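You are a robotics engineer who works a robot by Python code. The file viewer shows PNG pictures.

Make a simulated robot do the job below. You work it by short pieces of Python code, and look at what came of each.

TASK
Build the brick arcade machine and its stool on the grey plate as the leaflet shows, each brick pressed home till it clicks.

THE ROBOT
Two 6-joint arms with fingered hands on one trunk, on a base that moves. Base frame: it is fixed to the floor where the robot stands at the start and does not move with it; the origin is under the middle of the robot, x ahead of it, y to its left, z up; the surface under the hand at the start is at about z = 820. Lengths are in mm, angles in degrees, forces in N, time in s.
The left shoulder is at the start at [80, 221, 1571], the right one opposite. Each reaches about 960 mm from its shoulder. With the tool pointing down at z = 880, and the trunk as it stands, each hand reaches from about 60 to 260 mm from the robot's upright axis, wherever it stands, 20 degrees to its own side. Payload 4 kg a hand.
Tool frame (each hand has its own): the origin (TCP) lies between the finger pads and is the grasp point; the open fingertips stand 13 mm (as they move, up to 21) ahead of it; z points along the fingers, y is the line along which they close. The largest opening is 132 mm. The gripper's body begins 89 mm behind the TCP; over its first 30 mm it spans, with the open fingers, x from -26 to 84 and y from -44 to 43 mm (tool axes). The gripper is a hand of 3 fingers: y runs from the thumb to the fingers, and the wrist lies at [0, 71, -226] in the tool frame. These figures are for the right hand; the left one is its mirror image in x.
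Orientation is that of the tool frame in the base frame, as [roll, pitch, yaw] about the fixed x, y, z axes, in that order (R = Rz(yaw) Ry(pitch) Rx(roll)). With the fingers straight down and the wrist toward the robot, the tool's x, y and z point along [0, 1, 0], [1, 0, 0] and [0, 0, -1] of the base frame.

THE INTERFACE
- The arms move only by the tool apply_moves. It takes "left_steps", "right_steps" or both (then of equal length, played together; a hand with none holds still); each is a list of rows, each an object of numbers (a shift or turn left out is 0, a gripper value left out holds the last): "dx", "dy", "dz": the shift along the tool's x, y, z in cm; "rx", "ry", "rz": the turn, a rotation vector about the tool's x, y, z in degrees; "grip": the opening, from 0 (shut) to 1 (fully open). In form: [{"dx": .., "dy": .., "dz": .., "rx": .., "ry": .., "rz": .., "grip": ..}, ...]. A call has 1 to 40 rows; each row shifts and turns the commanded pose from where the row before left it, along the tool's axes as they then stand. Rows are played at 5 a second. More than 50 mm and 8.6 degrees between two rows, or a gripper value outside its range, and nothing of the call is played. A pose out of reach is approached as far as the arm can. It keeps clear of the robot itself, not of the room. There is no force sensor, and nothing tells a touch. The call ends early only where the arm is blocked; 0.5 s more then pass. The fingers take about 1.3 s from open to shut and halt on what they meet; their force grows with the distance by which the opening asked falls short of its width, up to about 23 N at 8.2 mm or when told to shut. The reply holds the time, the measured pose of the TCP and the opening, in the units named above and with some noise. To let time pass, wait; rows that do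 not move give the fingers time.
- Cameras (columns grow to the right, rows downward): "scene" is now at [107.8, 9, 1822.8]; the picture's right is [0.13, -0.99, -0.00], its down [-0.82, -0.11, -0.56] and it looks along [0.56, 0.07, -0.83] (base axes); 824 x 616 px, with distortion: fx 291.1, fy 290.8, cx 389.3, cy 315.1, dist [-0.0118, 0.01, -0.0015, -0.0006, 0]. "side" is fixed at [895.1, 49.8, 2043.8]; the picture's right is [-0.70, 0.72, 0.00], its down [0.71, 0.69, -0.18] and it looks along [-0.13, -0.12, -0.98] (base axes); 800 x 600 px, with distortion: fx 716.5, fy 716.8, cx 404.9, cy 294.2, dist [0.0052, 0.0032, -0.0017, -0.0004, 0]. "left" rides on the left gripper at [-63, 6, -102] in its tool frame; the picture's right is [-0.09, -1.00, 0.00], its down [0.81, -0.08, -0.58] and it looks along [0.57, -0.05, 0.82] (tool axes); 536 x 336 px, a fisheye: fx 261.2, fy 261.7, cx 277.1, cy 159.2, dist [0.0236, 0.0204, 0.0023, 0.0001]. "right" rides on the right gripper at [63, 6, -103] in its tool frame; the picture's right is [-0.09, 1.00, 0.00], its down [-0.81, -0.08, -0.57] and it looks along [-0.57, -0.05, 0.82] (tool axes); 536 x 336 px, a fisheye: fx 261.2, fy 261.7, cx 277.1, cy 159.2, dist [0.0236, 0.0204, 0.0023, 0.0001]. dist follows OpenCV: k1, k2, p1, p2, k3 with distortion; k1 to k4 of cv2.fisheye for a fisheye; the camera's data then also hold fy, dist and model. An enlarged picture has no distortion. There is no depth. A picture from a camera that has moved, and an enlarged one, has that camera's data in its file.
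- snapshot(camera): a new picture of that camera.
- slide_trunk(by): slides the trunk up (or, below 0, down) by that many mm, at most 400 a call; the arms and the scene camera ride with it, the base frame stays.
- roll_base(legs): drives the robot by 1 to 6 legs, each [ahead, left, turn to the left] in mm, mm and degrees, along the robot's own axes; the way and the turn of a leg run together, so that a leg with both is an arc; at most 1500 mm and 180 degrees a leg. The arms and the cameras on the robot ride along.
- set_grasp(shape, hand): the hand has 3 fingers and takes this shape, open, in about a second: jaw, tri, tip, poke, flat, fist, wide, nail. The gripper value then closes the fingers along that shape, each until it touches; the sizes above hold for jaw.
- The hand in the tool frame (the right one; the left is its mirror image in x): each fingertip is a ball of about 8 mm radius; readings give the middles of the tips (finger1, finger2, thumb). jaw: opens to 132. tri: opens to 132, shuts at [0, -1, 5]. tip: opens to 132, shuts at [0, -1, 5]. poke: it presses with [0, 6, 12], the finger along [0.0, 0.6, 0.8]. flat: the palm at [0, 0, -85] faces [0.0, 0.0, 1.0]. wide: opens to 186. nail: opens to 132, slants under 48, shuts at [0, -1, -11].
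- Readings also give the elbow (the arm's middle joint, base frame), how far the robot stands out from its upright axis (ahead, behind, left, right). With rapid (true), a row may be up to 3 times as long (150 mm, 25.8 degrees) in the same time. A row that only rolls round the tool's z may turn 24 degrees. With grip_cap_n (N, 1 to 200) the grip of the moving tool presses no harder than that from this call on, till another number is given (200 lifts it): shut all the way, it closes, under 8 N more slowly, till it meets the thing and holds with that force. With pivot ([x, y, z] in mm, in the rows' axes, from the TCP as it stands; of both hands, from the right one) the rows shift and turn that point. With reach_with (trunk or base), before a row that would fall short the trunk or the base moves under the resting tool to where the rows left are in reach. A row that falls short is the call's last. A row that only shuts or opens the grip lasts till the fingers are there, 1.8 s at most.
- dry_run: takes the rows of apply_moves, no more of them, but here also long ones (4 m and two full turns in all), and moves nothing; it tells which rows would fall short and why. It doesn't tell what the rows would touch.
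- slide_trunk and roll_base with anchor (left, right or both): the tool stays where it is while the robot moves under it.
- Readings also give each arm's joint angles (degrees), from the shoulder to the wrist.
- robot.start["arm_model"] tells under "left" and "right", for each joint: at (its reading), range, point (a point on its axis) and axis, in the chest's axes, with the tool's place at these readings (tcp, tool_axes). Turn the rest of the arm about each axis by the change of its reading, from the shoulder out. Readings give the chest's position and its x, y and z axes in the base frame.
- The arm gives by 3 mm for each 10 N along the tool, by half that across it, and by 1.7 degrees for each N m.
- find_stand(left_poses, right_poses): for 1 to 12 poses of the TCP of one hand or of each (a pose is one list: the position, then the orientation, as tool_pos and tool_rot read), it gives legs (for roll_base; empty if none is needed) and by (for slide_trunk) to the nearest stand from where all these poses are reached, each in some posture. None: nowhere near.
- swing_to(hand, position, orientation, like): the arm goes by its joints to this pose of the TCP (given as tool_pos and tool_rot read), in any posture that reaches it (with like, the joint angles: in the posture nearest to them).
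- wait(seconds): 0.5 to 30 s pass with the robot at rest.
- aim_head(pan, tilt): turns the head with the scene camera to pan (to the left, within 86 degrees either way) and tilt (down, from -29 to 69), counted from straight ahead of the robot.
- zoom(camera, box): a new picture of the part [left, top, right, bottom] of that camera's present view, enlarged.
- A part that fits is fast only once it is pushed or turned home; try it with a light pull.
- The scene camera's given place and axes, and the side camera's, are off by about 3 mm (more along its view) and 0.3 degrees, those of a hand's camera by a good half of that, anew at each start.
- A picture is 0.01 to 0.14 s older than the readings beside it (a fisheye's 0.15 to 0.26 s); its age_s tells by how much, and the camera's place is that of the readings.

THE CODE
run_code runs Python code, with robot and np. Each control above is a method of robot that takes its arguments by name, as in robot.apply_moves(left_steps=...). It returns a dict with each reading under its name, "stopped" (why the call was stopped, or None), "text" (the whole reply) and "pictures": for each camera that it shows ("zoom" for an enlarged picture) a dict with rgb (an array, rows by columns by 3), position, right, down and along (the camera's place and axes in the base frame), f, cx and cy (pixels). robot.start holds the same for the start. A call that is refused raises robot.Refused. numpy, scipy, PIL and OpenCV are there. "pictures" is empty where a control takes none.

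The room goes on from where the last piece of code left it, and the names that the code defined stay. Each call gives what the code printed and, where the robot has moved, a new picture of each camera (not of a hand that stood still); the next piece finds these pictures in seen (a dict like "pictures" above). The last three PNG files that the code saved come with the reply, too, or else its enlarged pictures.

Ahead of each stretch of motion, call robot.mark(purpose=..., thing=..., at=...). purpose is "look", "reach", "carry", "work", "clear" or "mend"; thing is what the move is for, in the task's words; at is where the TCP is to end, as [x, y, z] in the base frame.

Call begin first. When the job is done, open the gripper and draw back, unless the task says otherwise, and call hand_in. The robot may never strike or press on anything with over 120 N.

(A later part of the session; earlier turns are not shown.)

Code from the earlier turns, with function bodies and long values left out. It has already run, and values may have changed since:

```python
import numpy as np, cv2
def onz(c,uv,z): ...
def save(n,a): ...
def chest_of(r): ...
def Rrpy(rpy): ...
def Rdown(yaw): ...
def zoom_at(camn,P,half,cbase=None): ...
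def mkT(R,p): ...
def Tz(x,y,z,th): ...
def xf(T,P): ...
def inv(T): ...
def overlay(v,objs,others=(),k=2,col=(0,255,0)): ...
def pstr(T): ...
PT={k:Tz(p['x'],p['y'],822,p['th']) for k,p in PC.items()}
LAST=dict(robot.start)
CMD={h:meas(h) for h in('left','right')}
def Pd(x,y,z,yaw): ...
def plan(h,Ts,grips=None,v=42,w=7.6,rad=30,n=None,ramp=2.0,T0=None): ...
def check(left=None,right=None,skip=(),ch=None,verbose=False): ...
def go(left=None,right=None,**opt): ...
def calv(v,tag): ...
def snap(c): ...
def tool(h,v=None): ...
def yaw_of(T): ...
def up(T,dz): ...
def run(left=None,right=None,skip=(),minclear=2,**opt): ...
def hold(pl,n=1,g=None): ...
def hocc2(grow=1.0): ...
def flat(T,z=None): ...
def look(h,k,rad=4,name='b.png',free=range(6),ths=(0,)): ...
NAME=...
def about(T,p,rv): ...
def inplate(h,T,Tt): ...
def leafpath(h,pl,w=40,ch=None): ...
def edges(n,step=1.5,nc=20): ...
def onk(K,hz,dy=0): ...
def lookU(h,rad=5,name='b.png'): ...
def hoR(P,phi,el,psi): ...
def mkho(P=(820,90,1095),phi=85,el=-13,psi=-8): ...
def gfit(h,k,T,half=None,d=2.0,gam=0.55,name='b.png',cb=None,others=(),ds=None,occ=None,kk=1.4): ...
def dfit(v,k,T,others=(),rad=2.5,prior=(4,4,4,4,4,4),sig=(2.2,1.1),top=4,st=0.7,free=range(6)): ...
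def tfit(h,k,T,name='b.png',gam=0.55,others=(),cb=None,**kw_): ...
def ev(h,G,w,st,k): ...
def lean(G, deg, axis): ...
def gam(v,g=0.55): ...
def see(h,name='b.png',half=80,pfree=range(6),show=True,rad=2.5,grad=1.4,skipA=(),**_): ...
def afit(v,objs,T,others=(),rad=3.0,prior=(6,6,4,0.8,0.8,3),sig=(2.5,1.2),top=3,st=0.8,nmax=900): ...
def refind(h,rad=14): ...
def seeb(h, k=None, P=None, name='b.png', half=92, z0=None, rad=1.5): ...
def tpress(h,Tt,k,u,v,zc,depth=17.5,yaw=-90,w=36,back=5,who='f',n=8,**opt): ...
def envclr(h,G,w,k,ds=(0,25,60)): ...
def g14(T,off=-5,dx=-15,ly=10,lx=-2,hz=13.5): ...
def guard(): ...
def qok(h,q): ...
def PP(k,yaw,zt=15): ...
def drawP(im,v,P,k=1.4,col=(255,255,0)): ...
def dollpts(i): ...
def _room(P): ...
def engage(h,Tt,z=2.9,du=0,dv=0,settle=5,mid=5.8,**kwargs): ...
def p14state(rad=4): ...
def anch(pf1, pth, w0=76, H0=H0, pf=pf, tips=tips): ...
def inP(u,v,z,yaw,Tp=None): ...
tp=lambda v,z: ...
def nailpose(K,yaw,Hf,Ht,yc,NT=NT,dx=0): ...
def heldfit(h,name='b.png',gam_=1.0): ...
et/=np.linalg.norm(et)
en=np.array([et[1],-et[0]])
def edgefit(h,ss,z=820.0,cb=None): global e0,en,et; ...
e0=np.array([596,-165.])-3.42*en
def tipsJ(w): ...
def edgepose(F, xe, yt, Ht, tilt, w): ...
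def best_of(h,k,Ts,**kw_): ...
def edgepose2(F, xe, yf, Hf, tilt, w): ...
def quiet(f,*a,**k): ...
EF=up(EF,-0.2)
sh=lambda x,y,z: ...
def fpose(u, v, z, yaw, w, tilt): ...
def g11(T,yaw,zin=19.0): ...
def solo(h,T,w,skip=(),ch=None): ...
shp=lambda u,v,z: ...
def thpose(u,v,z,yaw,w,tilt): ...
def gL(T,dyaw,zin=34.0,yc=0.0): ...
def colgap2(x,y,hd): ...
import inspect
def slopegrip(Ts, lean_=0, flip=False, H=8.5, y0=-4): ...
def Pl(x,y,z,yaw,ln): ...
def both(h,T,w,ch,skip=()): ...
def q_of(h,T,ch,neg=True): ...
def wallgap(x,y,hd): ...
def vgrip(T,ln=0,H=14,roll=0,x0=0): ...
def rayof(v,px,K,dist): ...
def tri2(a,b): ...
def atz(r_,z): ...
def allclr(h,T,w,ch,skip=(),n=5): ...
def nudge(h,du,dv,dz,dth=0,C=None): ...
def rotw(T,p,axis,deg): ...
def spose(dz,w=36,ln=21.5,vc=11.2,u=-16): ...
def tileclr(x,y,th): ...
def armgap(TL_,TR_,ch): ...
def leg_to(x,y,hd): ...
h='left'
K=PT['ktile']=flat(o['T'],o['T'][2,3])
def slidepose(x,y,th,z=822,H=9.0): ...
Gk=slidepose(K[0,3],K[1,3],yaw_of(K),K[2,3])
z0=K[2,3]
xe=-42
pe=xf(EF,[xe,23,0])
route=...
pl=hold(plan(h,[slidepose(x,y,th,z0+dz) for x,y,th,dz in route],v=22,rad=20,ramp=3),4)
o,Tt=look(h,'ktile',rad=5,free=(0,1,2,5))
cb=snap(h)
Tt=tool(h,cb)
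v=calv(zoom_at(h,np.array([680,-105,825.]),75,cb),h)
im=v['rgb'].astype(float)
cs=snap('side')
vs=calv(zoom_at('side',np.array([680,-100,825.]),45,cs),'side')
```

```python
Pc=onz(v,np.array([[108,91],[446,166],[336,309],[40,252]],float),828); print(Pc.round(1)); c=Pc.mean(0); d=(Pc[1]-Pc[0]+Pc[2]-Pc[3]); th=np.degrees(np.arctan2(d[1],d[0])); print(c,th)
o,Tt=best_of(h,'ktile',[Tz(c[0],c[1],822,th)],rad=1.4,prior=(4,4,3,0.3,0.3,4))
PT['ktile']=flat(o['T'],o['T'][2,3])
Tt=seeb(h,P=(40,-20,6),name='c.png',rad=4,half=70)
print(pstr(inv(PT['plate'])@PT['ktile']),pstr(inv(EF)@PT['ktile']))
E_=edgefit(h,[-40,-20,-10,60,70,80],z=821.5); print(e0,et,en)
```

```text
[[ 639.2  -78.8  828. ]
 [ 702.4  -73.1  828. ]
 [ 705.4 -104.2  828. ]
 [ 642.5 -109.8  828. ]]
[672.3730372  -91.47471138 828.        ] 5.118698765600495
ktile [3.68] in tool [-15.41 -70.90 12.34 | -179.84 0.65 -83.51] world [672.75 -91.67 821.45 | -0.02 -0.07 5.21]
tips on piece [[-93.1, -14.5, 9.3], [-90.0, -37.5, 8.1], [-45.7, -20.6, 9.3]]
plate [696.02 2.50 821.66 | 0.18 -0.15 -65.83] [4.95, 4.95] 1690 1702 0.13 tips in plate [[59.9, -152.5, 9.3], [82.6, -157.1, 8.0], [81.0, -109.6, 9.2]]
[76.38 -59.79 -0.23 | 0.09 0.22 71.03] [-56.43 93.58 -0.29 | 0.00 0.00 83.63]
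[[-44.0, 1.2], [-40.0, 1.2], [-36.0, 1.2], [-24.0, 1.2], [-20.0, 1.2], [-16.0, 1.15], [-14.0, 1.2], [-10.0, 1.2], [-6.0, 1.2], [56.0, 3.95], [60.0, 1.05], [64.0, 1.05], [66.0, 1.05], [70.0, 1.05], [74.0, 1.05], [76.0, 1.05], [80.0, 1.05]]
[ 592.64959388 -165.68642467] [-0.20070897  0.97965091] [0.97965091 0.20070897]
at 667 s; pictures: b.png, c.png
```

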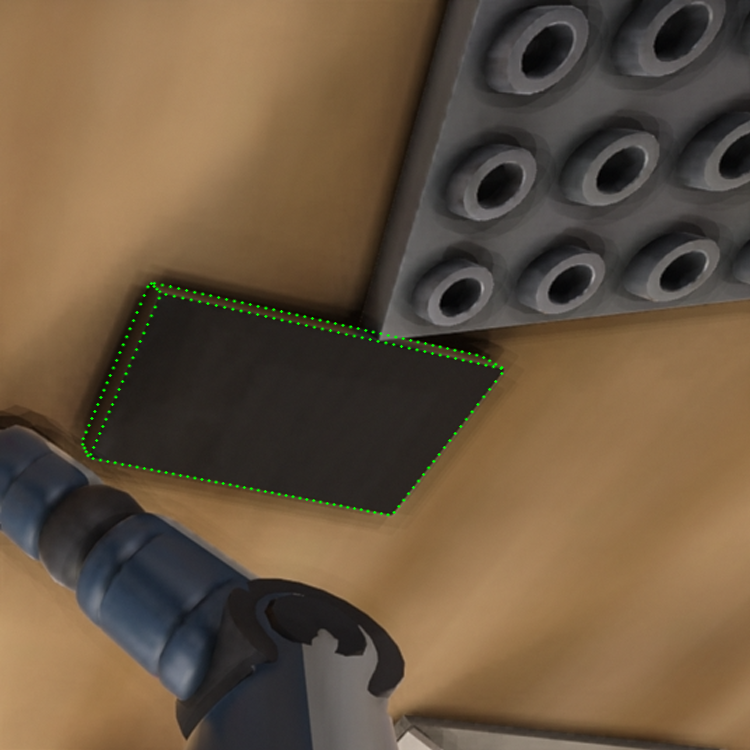

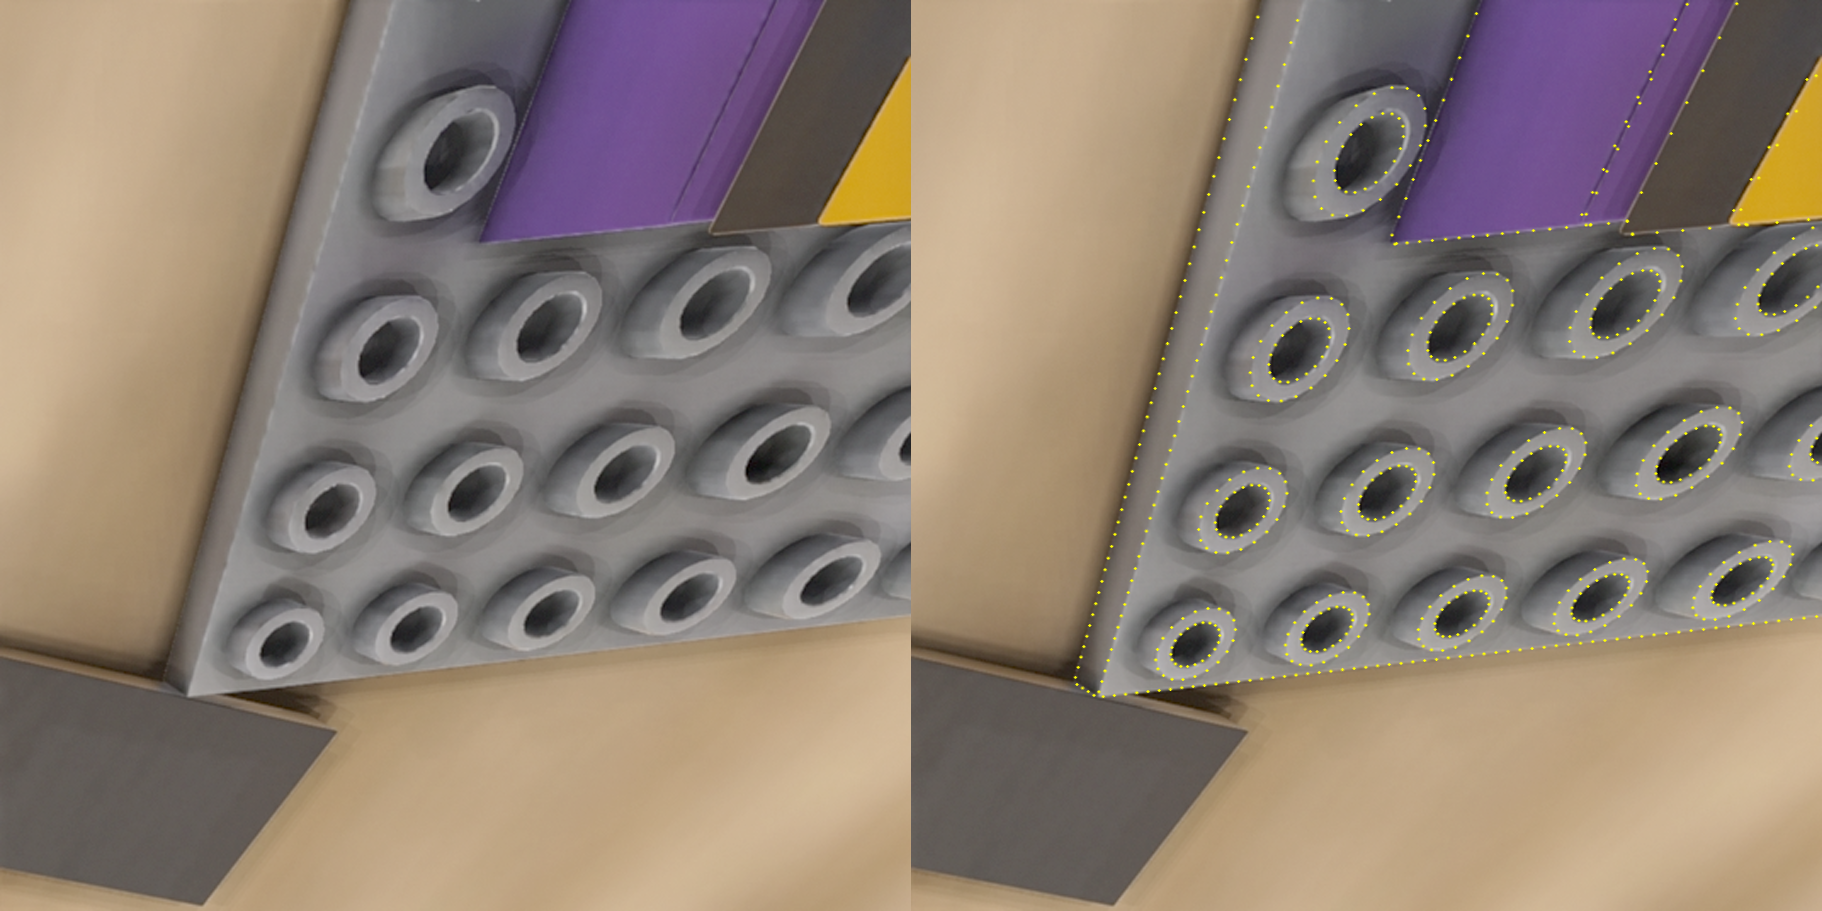

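```python
EF=EF@Tz(0,1.35,0,0); PT['plate']=flat(PT['plate'],821.7); K=PT['ktile']; ch=chest_of(LAST)
def longcage(x,y,th,ln=-6,H=9.6,z=821.5,off=0):
    R=Rdown(th-90)@Rrpy([-0.6,ln,0]); return mkT(R,np.array([x,y,z+H])+Rdown(th-90)@[off,0,0]-R@[0,-0.3,4.4])
for ln in (0,-4,-6,-8,-10):
    G_=longcage(K[0,3],K[1,3],yaw_of(K),ln); print(ln,allclr(h,G_,72,ch,('ktile',),3),xf(inv(K)@G_,tipsJ(72)).round(1).tolist())
for x,y,th in [(655,-95,4),(638,-99,0),(630,-104,-15),(628,-106,-30),(628,-106,-45),(628,-106,-55),(628,-106,-62)]:
    G_=longcage(x,y,th,-6); print((x,y,th),allclr(h,G_,63,ch,('ktile',),2),q_of(h,G_,ch).round(),tileclr(x,y,th))
```

```text
0 [(-2.6, 'o14', 'cam', 24), (11.0, 'slope', 'cam', 24), (11.6, 'k44', 'cam', 24)] [[-44.3, -12.0, 9.7], [-44.3, 12.0, 9.7], [44.3, 0.0, 9.7]]
-4 [(2.6, 'o14', 'cam', 24), (15.4, 'slope', 'cam', 24), (17.7, 'k44', 'cam', 24)] [[-44.3, -12.0, 8.9], [-44.3, 12.0, 10.6], [44.3, -0.0, 9.7]]
-6 [(5.5, 'o14', 'cam', 24), (17.8, 'slope', 'cam', 24), (18.1, 'plate', 'fing', 2)] [[-44.3, -11.9, 8.5], [-44.3, 11.9, 11.0], [44.3, -0.0, 9.7]]
-8 [(8.8, 'o14', 'cam', 24), (18.1, 'plate', 'fing', 2), (20.7, 'slope', 'cam', 24)] [[-44.3, -11.9, 8.0], [-44.3, 11.9, 11.4], [44.3, -0.0, 9.7]]
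-10 [(12.4, 'o14', 'cam', 24), (18.0, 'plate', 'fing', 2), (23.8, 'slope', 'cam', 24)] [[-44.3, -11.8, 7.6], [-44.3, 11.8, 11.8], [44.3, -0.0, 9.7]]
(655, -95, 4) [(13.2, 'plate', 'fing', 2), (17.9, 'o14', 'cam', 24)] [-66.   7.  62. -43. -70. -89.] (4.16850932040785, 'plate')
(638, -99, 0) [(15.0, 'plate', 'fing', 2), (29.9, 'o14', 'cam', 24)] [-69.   6.  63. -43. -70. -90.] (11.256758470882028, 'plate')
(630, -104, -15) [(26.4, 'o14', 'cam', 24), (31.5, 'plate', 'fing', 2)] [ -70.    3.   67.  -43.  -61. -101.] (25.140406754680896, 'plate')
(628, -106, -30) [(21.7, 'o14', 'cam', 24), (33.3, 'k44', 'cam', 24)] [ -70.    0.   70.  -41.  -52. -114.] (35.76797812302763, 'plate')
(628, -106, -45) [(23.0, 'o14', 'cam', 24), (33.7, 'slope', 'cam', 24)] [ -68.   -2.   73.  -35.  -42. -131.] (41.23975709041549, 'plate')
(628, -106, -55) [(28.4, 'o14', 'cam', 24), (37.0, 'slope', 'cam', 24)] [ -67.   -4.   74.  -28.  -37. -146.] (42.96672722767772, 'plate')
(628, -106, -62) [(33.7, 'o14', 'cam', 24), (41.0, 'slope', 'cam', 24)] [ -65.   -4.   75.  -21.  -33. -158.] (42.949167824583895, 'plate')
at 667 s; pictures: none, as the robot has not moved
```

```python
G_=longcage(K[0,3],K[1,3],yaw_of(K),-7,H=9.8)
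pl=hold(plan(h,[up(CMD[h],15),up(G_,15),G_],grips=[40/132,73/132,None],v=13,rad=8,ramp=1.5),3)
robot.mark(purpose='mend',thing=NAME['ktile'],at=G_[:3,3].round().tolist())
print([check(left=[p])['left']['clear'][:3] for p in pl[:-3]])
r=run(left=pl,minclear=1.5,grip_cap_n=200)
o,Tt=best_of(h,'ktile',[K],rad=2.1,prior=(4,4,3,0.3,0.3,4))
```

```text
[(6.3, 'ktile', 'fing'), (8.6, 'ktile', 'fing'), (8.5, 'ktile', 'fing'), (8.7, 'ktile', 'fing'), (8.9, 'ktile', 'fing'), (9.1, 'ktile', 'fing'), (10.2, 'ktile', 'fing'), (5.5, 'ktile', 'fing'), (4.0, 'ktile', 'fing')]
{'left': {'n': 12, 'clear': (4.0, 'ktile', 'fing', 8), 'margin': (33, 0), 'jump': 3, 'q': [-64, 8, 60, -43, -70, -90]}, 'arms': 69} 
left t 669.6 at [672.8, -92.4, 835.0] [179.1, 6.9, -85.3] err [ 0.3 -0.2 -0.7] w 73.4 [[-12.3, 43.9, 4.9], [11.9, 44.4, 4.8], [-0.3, -46.6, 4.1]]
ktile [2.96] in tool [1.86 -0.17 14.08 | 172.94 0.88 -90.37] world [673.49 -92.30 820.81 | -0.10 -0.01 5.26]
tips on piece [[-43.8, 13.1, 11.6], [-44.5, -10.9, 8.7], [46.6, 0.7, 9.4]]
at 670 s; pictures: scene, left, side, b.png
```

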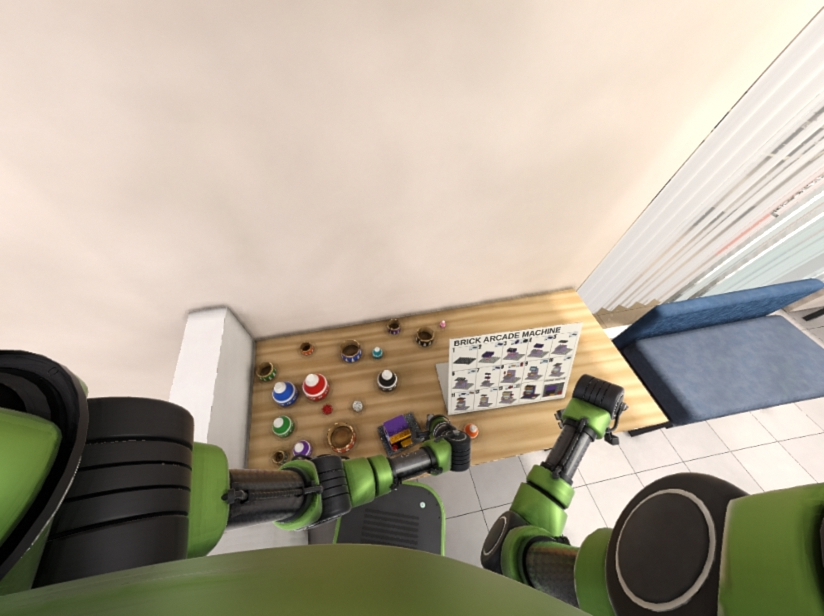

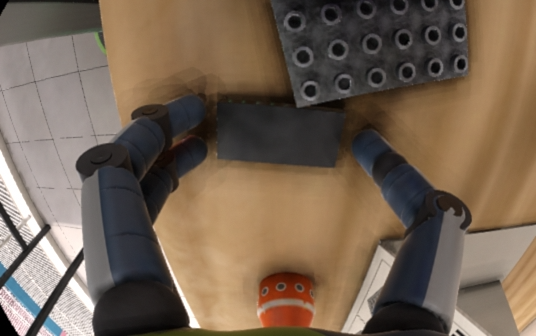

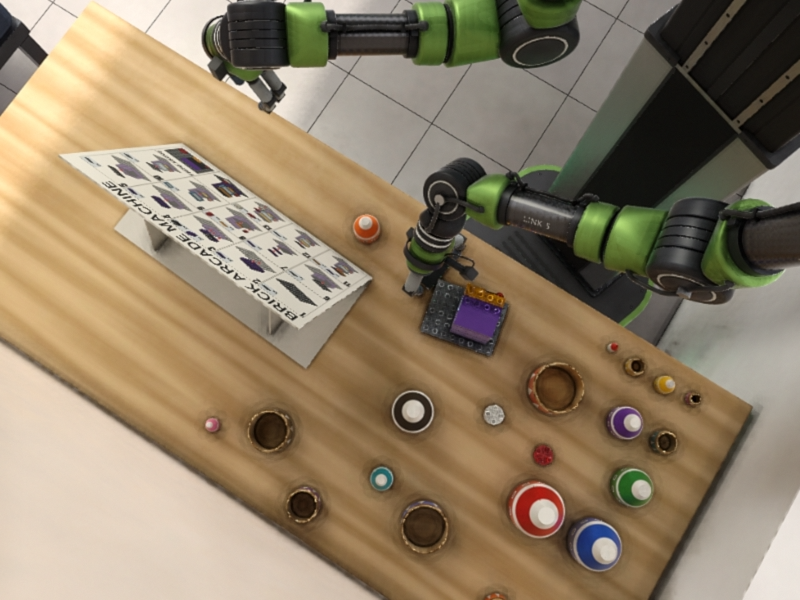

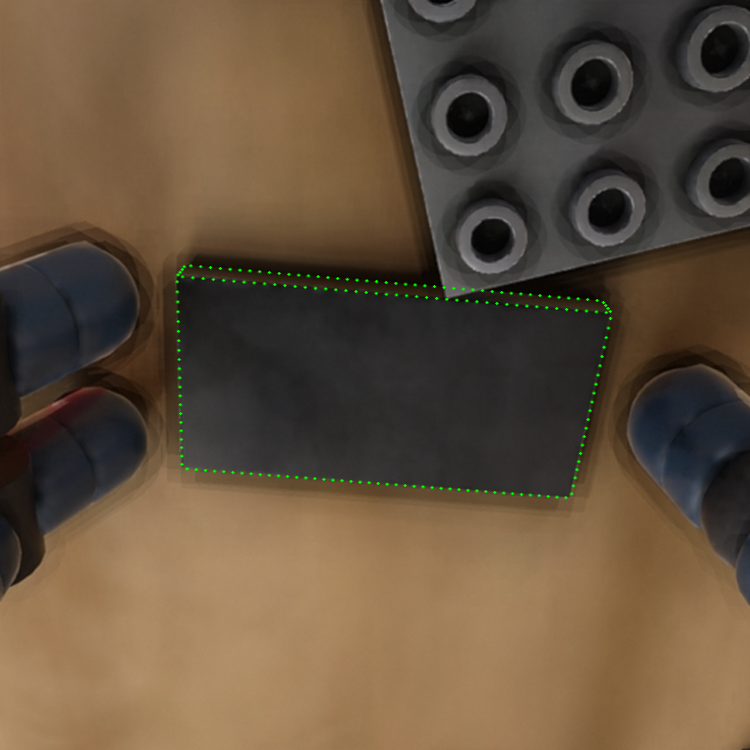

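```python
K=PT['ktile']=flat(o['T'],821.1); CMD[h]=Tt
G0=longcage(K[0,3],K[1,3]-0.3,yaw_of(K),-7,H=9.6,z=821.1)
r=go(left=[(G0,None),(G0,62/132),(G0,None)],grip_cap_n=2)
G1=longcage(650,-94.8,5,-5,H=9.3,z=821.1); G2=longcage(627,-98,3,-1.5,H=9.0,z=821.1)
robot.mark(purpose='carry',thing=NAME['ktile'],at=G2[:3,3].round().tolist())
r=run(left=hold(plan(h,[G1,G2],v=9,rad=8,ramp=1.5),2),skip=('ktile',))
o,Tt=best_of(h,'ktile',[Tz(626.5,-98,821.2,t) for t in(3,9,-3)],rad=2.8,prior=(4,4,3,0.3,0.3,6))
```

```text
left t 671.0 at [672.8, -92.9, 835.6] [179.3, 7.1, -84.7] err [-0.5  0.3  0.5] w 62.3 [[-11.4, 38.6, 5.3], [12.5, 39.9, 4.9], [-0.1, -39.8, 3.9]]
{'left': {'n': 9, 'clear': (8.0, 'o14', 'cam', 0), 'margin': (37, 5), 'jump': 1, 'q': [-70, 3, 67, -42, -69, -85]}, 'arms': 97} 
left t 672.9 at [626.1, -97.7, 835.8] [179.4, 1.7, -86.9] err [-0.7  0.4  1.3] w 62.4 [[-12.6, 38.5, 5.5], [12.5, 39.9, 4.9], [-0.1, -39.8, 3.9]]
ktile [2.86, 2.78, 2.78] in tool [-3.44 -1.83 8.64 | 178.13 0.66 -90.74] world [628.22 -94.75 827.45 | -0.16 -0.07 3.96]
tips on piece [[-40.2, 9.6, 3.9], [-41.9, -15.5, 3.7], [38.0, -4.0, 4.2]]
at 673 s; pictures: scene, left, side, b.png
```

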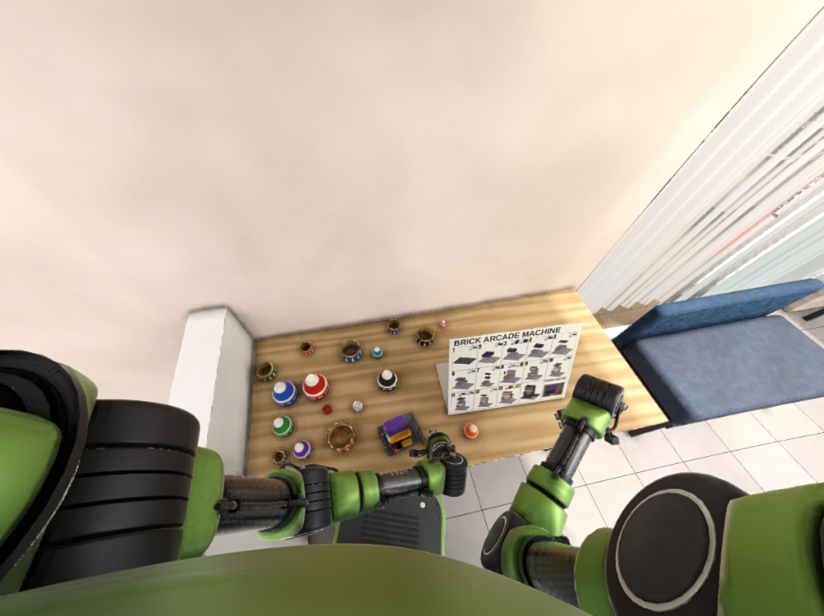

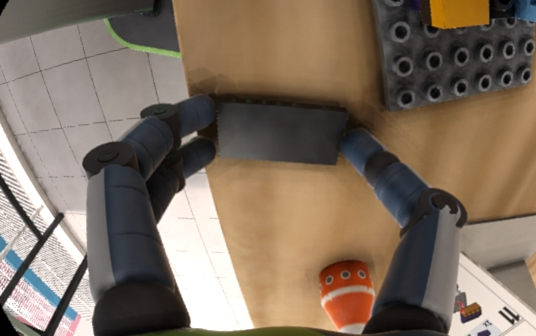

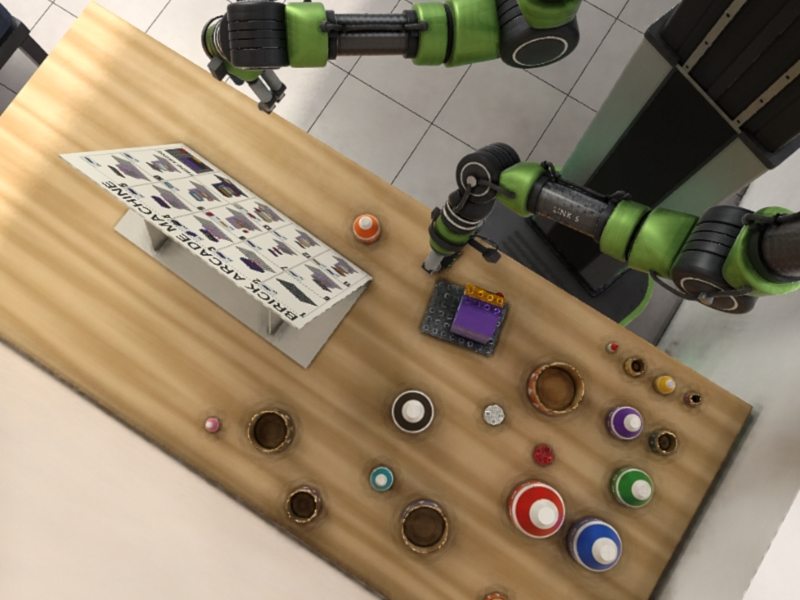

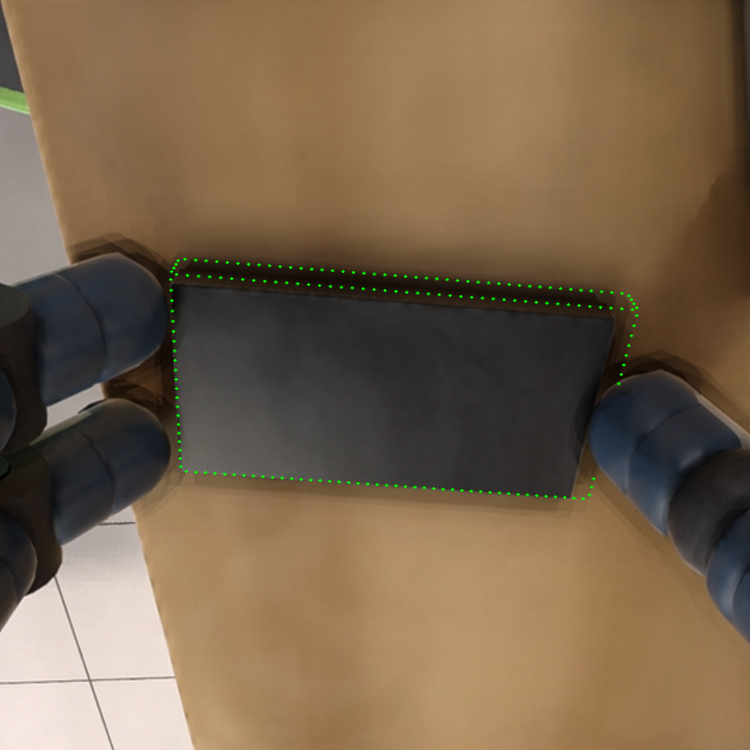

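```python
def chroma(v,k=520):
    im=v['rgb'].astype(np.float32); im=cv2.GaussianBlur(im,(0,0),0.7); c=im/(im.sum(2,keepdims=True)+12); w=dict(v); w['rgb']=np.clip(128+k*(c-c.mean(2,keepdims=True)),0,255).astype(np.uint8); return w
def kfit(h,Ts,name='b.png',others=(),**kw_):
    k='ktile'; cb=snap(h); Tt=tool(h,cb); T=Ts[0]; c=xf(T,[0,0,3]); half=max(44,1.3*cb['f']*(36+3)/np.linalg.norm(c-cb['position']))
    v=calv(zoom_at(h,c,half,cb),h); v['occ']=hocc2(); w=chroma(v); R=[]
    for T in Ts:
        T1,s=dfit(w,k,T,others,top=2,**kw_); R.append((s[0],T1))
    R.sort(key=lambda a:-a[0]); T1=R[0][1]; print(k,[round(float(a[0]),2) for a in R],'in tool',pstr(inv(Tt)@T1),'world',pstr(T1),'edge frame',pstr(inv(EF)@T1)); print('tips on piece',inplate(h,T1,Tt).tolist())
    if name: save(name,np.hstack([overlay(gam(v,0.7),[(k,T1)],k=1.3),overlay(w,[(k,T1)],k=1.3)]))
    return dict(T=T1,v=v),Tt
o,Tt=kfit(h,[Tz(626.5,-98,821.2,3)],name='a.png',rad=2.1,prior=(4,4,2,0.3,0.3,6))
W=[longcage(627+t*1.5,-98-4*t,3-60*t,-1.5,H=9.0,z=821.1) for t in (0.25,0.5,0.75,1)]
pl=hold(plan(h,W,w=6,rad=0.3,ramp=1.5),2); print(check(left=pl,skip=('ktile',)))
r=run(left=pl,skip=('ktile',),minclear=5)
o,Tt=kfit(h,[Tz(628,-102,821.2,t) for t in(-57,-50,-43,-35)],rad=4.2,prior=(6,6,2,0.3,0.3,8))
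```

```text
ktile [3.22] in tool [-0.22 -0.70 12.98 | 178.31 0.54 -90.48] world [627.22 -97.90 823.03 | 0.02 0.06 3.71] edge frame [-59.47 46.37 1.29 | 0.02 0.06 82.14]
tips on piece [[-39.0, 12.5, 8.2], [-40.6, -12.6, 8.1], [39.2, -0.7, 8.7]]
{'left': {'n': 14, 'clear': (6.2, 'o14', 'cam', 7), 'margin': (16, 11), 'jump': 10, 'q': [-63, -5, 76, -17, -33, -156]}, 'arms': 98}
{'left': {'n': 14, 'clear': (6.2, 'o14', 'cam', 7), 'margin': (16, 11), 'jump': 10, 'q': [-63, -5, 76, -17, -33, -156]}, 'arms': 98} 
left t 675.9 at [628.7, -102.3, 835.4] [179.7, 1.5, -146.9] err [ 0.4 -0.5  0.9] w 62.4 [[-12.6, 38.5, 5.5], [11.7, 38.9, 4.3], [-0.1, -39.8, 3.9]]
ktile [3.35, 3.29, 3.24, 2.5] in tool [-1.66 -0.83 13.38 | 178.55 0.21 -96.24] world [630.46 -101.40 820.97 | 0.12 -0.06 -50.51] edge frame [-55.39 48.84 -0.77 | 0.12 -0.06 27.91]
tips on piece [[-37.9, 14.9, 8.4], [-40.9, -9.2, 9.0], [38.6, -6.0, 9.2]]
at 676 s; pictures: scene, left, side, a.png, b.png
```

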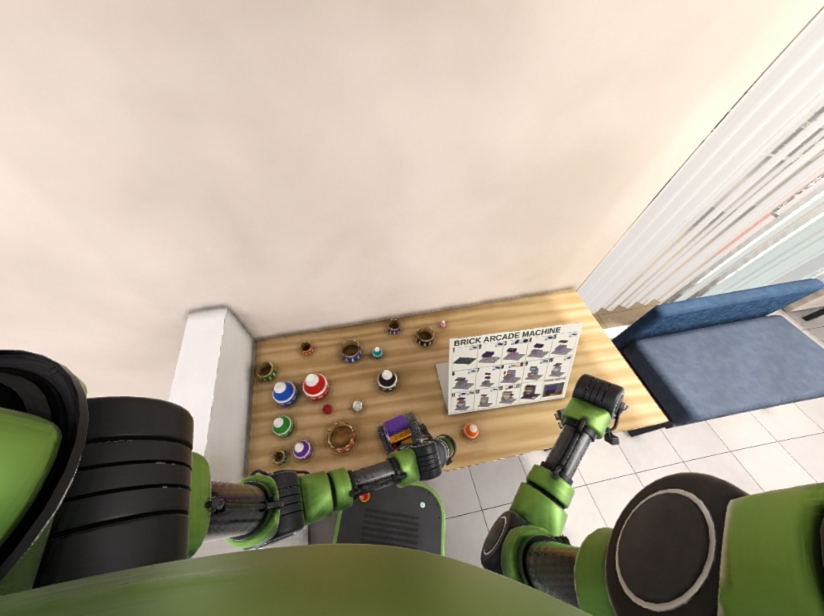

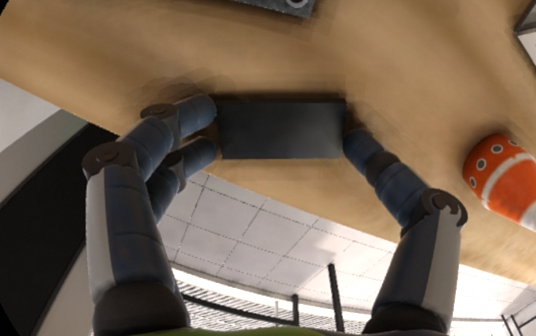

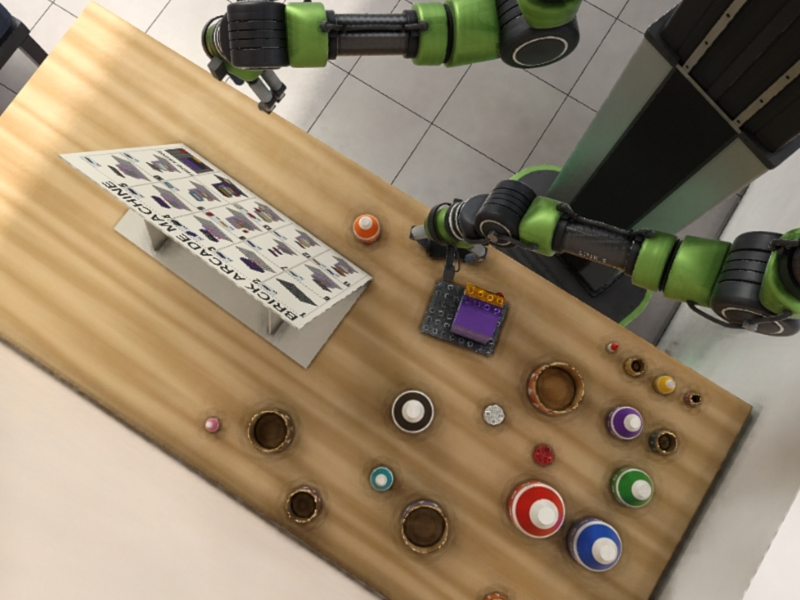

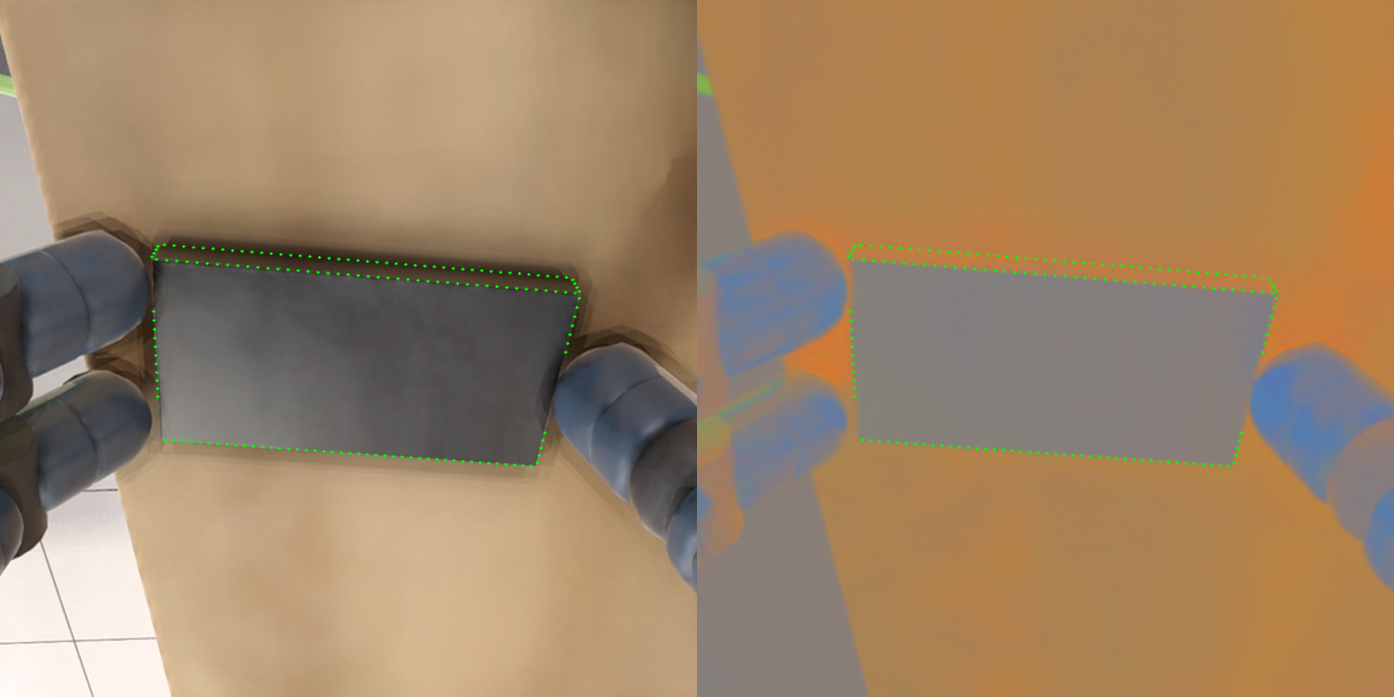

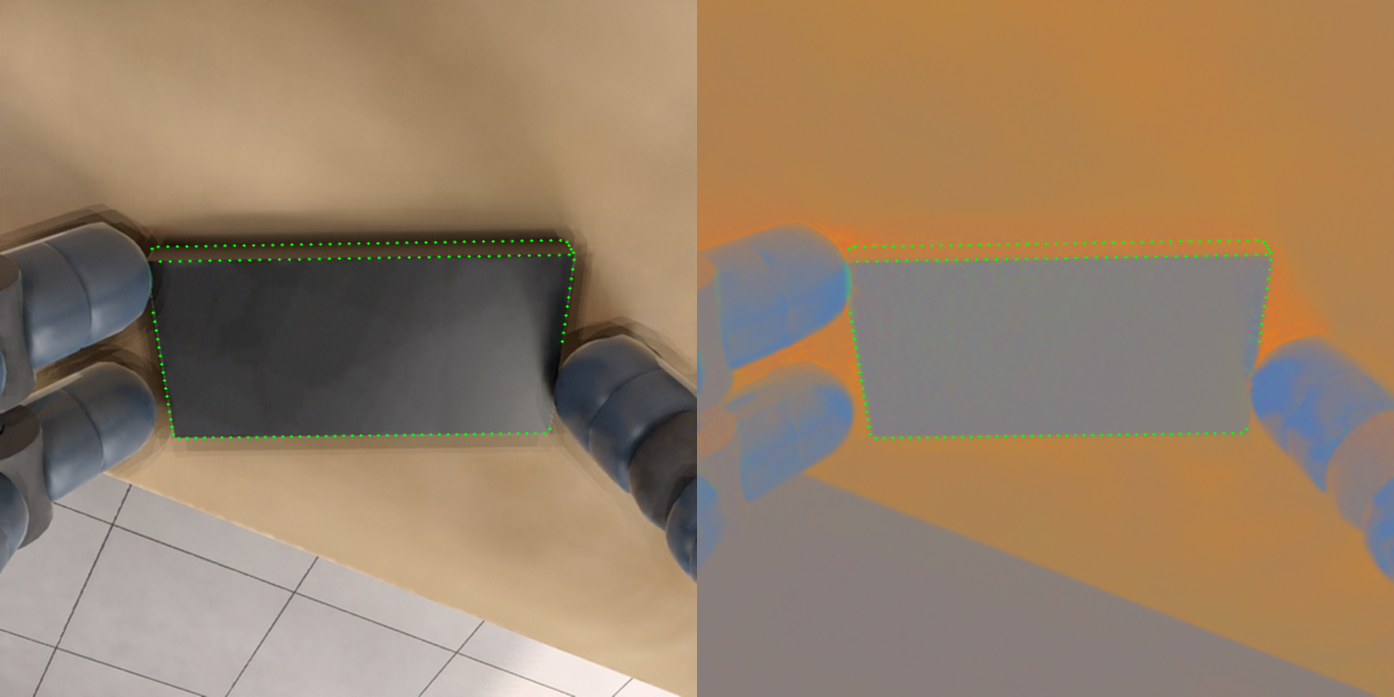

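```python
K=PT['ktile']=flat(o['T'],821.5); CMD[h]=Tt
Gk=slidepose(K[0,3],K[1,3],-61,821.5,H=9.2); C=CMD[h]
r=go(left=[(C,69/132)],grip_cap_n=200)
M=Pd(K[0,3]-2,K[1,3]-3,821.5+30,-104)
pl=hold(plan(h,[up(C,13),M,up(Gk,14),Gk],grips=[None,55/132,44/132,None],v=7,w=8,rad=3,ramp=1.5),3)
print(len(pl),[check(left=[p])['left']['clear'][:2] for p in pl[:-3]])
robot.mark(purpose='reach',thing=NAME['ktile'],at=Gk[:3,3].round().tolist())
r=run(left=pl,minclear=1.5)
o,Tt=kfit(h,[K],rad=2.1,prior=(4,4,2,0.3,0.3,6))
```

```text
left t 676.5 at [628.9, -102.2, 835.3] [179.8, 1.4, -146.7] err [ 0.5 -0.3  1. ] w 68.8 [[-11.4, 42.0, 4.8], [11.5, 43.6, 5.2], [0.0, -43.2, 4.3]]
19 [(1.5, 'ktile'), (5.6, 'ktile'), (8.7, 'ktile'), (9.1, 'ktile'), (9.3, 'ktile'), (9.3, 'ktile'), (9.4, 'ktile'), (9.8, 'ktile'), (10.5, 'ktile'), (11.0, 'ktile'), (11.6, 'ktile'), (12.0, 'ktile'), (11.7, 'ktile'), (8.8, 'ktile'), (4.8, 'ktile'), (4.0, 'ktile')]
{'left': {'n': 19, 'clear': (1.5, 'ktile', 'fing', 0), 'margin': (16, 0), 'jump': 13, 'q': [-69, 8, 61, -38, -83, -65]}, 'arms': 85} 
left t 680.4 at [629.5, -101.6, 834.6] [179.0, 0.3, -61.0] err [-0.8 -0.1 -0.5] w 44.6 [[-11.7, 30.9, 5.1], [12.7, 29.6, 5.3], [-0.1, -30.8, 3.7]]
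ktile [3.59] in tool [-1.46 -0.66 13.38 | -179.16 0.21 -10.31] world [630.31 -100.54 821.70 | -0.05 0.17 -50.55] edge frame [-56.26 48.87 -0.04 | -0.05 0.17 27.87]
tips on piece [[-15.7, -29.1, 8.8], [8.5, -32.2, 8.5], [6.8, 29.5, 9.2]]
at 680 s; pictures: scene, left, side, b.png
```

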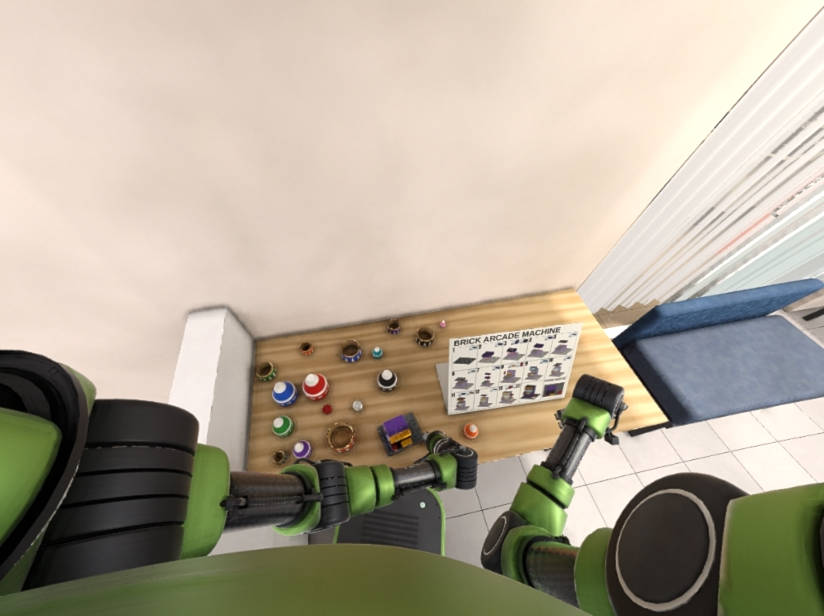

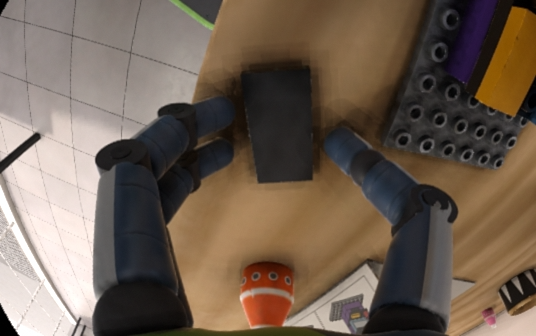

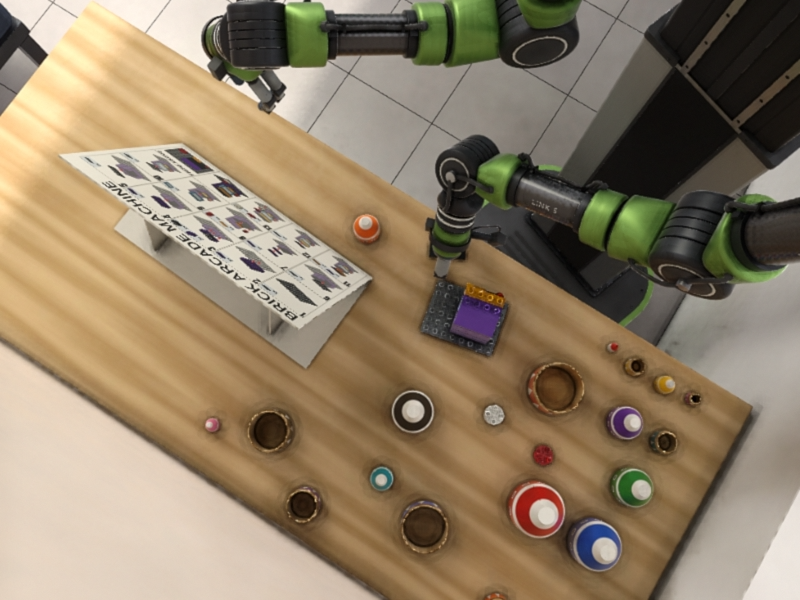

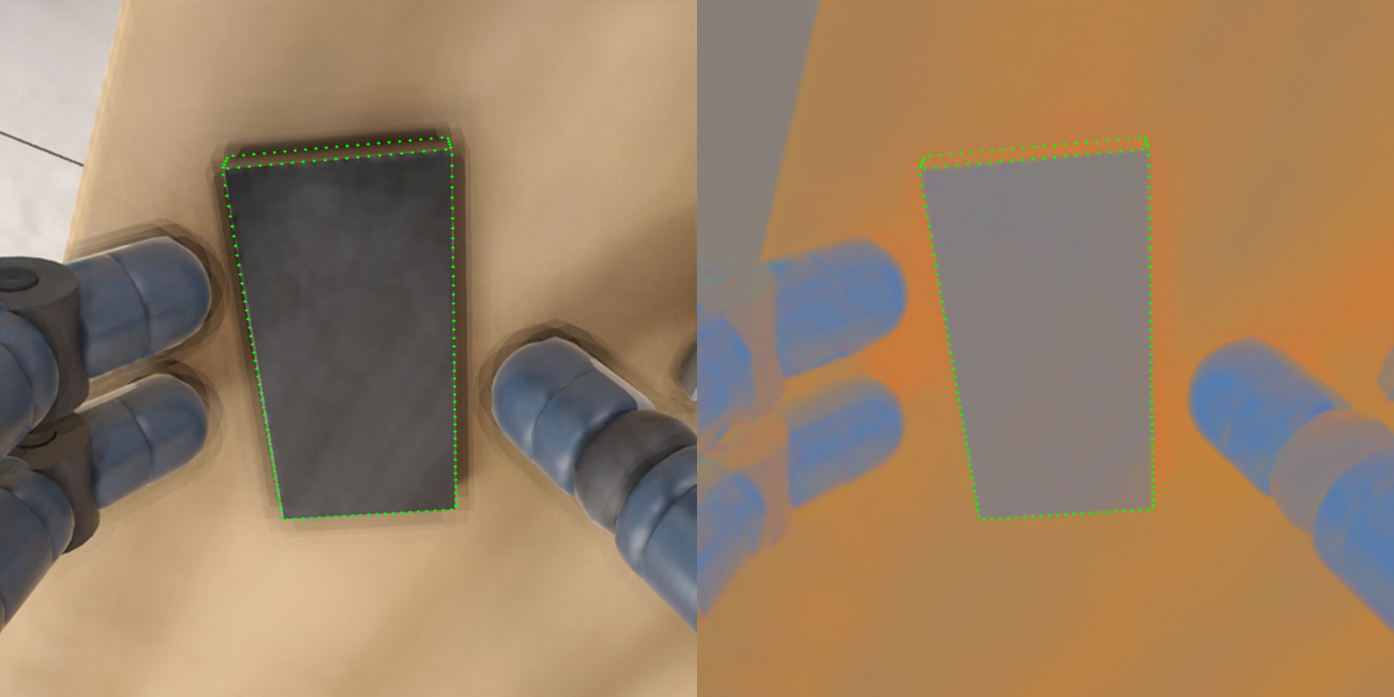

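```python
K=PT['ktile']=flat(o['T'],821.6); CMD[h]=Tt
G0=slidepose(K[0,3],K[1,3],-63,821.5,H=9.0)
r=go(left=[(G0,None),(G0,30/132),(G0,None)],grip_cap_n=2)
p1=xf(EF,[-54.6,39,0]); p2=xf(EF,[-53.8,24,0])
pl=hold(plan(h,[slidepose(p1[0],p1[1],-75,821.5,H=8.9),slidepose(p2[0],p2[1],-79.5,821.5,H=8.9)],v=6,w=4,rad=4,ramp=1.2),3)
robot.mark(purpose='carry',thing=NAME['ktile'],at=pl[-1][0][:3,3].round().tolist())
r=run(left=pl,skip=('ktile',))
o,Tt=kfit(h,[Tz(p2[0],p2[1],821.5,t) for t in(-79,-73,-85)],rad=3.5,prior=(5,5,2,0.3,0.3,8))
E_=edgefit(h,[-20,-10,105,115],z=821.5)
```

```text
left t 681.9 at [628.9, -100.1, 835.0] [178.7, -0.2, -63.0] err [-1.2  0.5  0.1] w 29.4 [[-12.2, 23.0, 4.8], [12.2, 22.3, 4.7], [-0.6, -23.8, 3.8]]
{'left': {'n': 10, 'clear': (21.2, 'plate', 'fing', 0), 'margin': (34, 0), 'jump': 2, 'q': [-73, 4, 66, -41, -75, -76]}, 'arms': 80} 
left t 684.0 at [606.1, -107.1, 835.4] [179.1, 0.0, -79.4] err [-0.1  0.9  0.6] w 28.6 [[-11.8, 22.0, 5.4], [11.2, 22.8, 4.9], [-0.6, -23.8, 3.8]]
ktile [3.63, 3.56, 1.79] in tool [0.59 -1.58 13.23 | -179.12 -0.04 -5.95] world [608.52 -108.77 821.38 | -0.01 0.12 -73.44] edge frame [-52.57 25.87 -0.36 | -0.01 0.12 4.98]
tips on piece [[-14.8, -22.0, 8.2], [8.0, -25.2, 8.7], [1.1, 22.4, 9.1]]
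[[-24.0, 3.0], [-20.0, 3.0], [-16.0, 3.0], [-14.0, 3.05], [-10.0, 3.05], [-6.0, 3.05], [101.0, 3.0], [105.0, 3.0], [109.0, 3.0], [111.0, 2.95], [115.0, 2.95], [119.0, 2.95]]
at 684 s; pictures: scene, left, side, b.png
```

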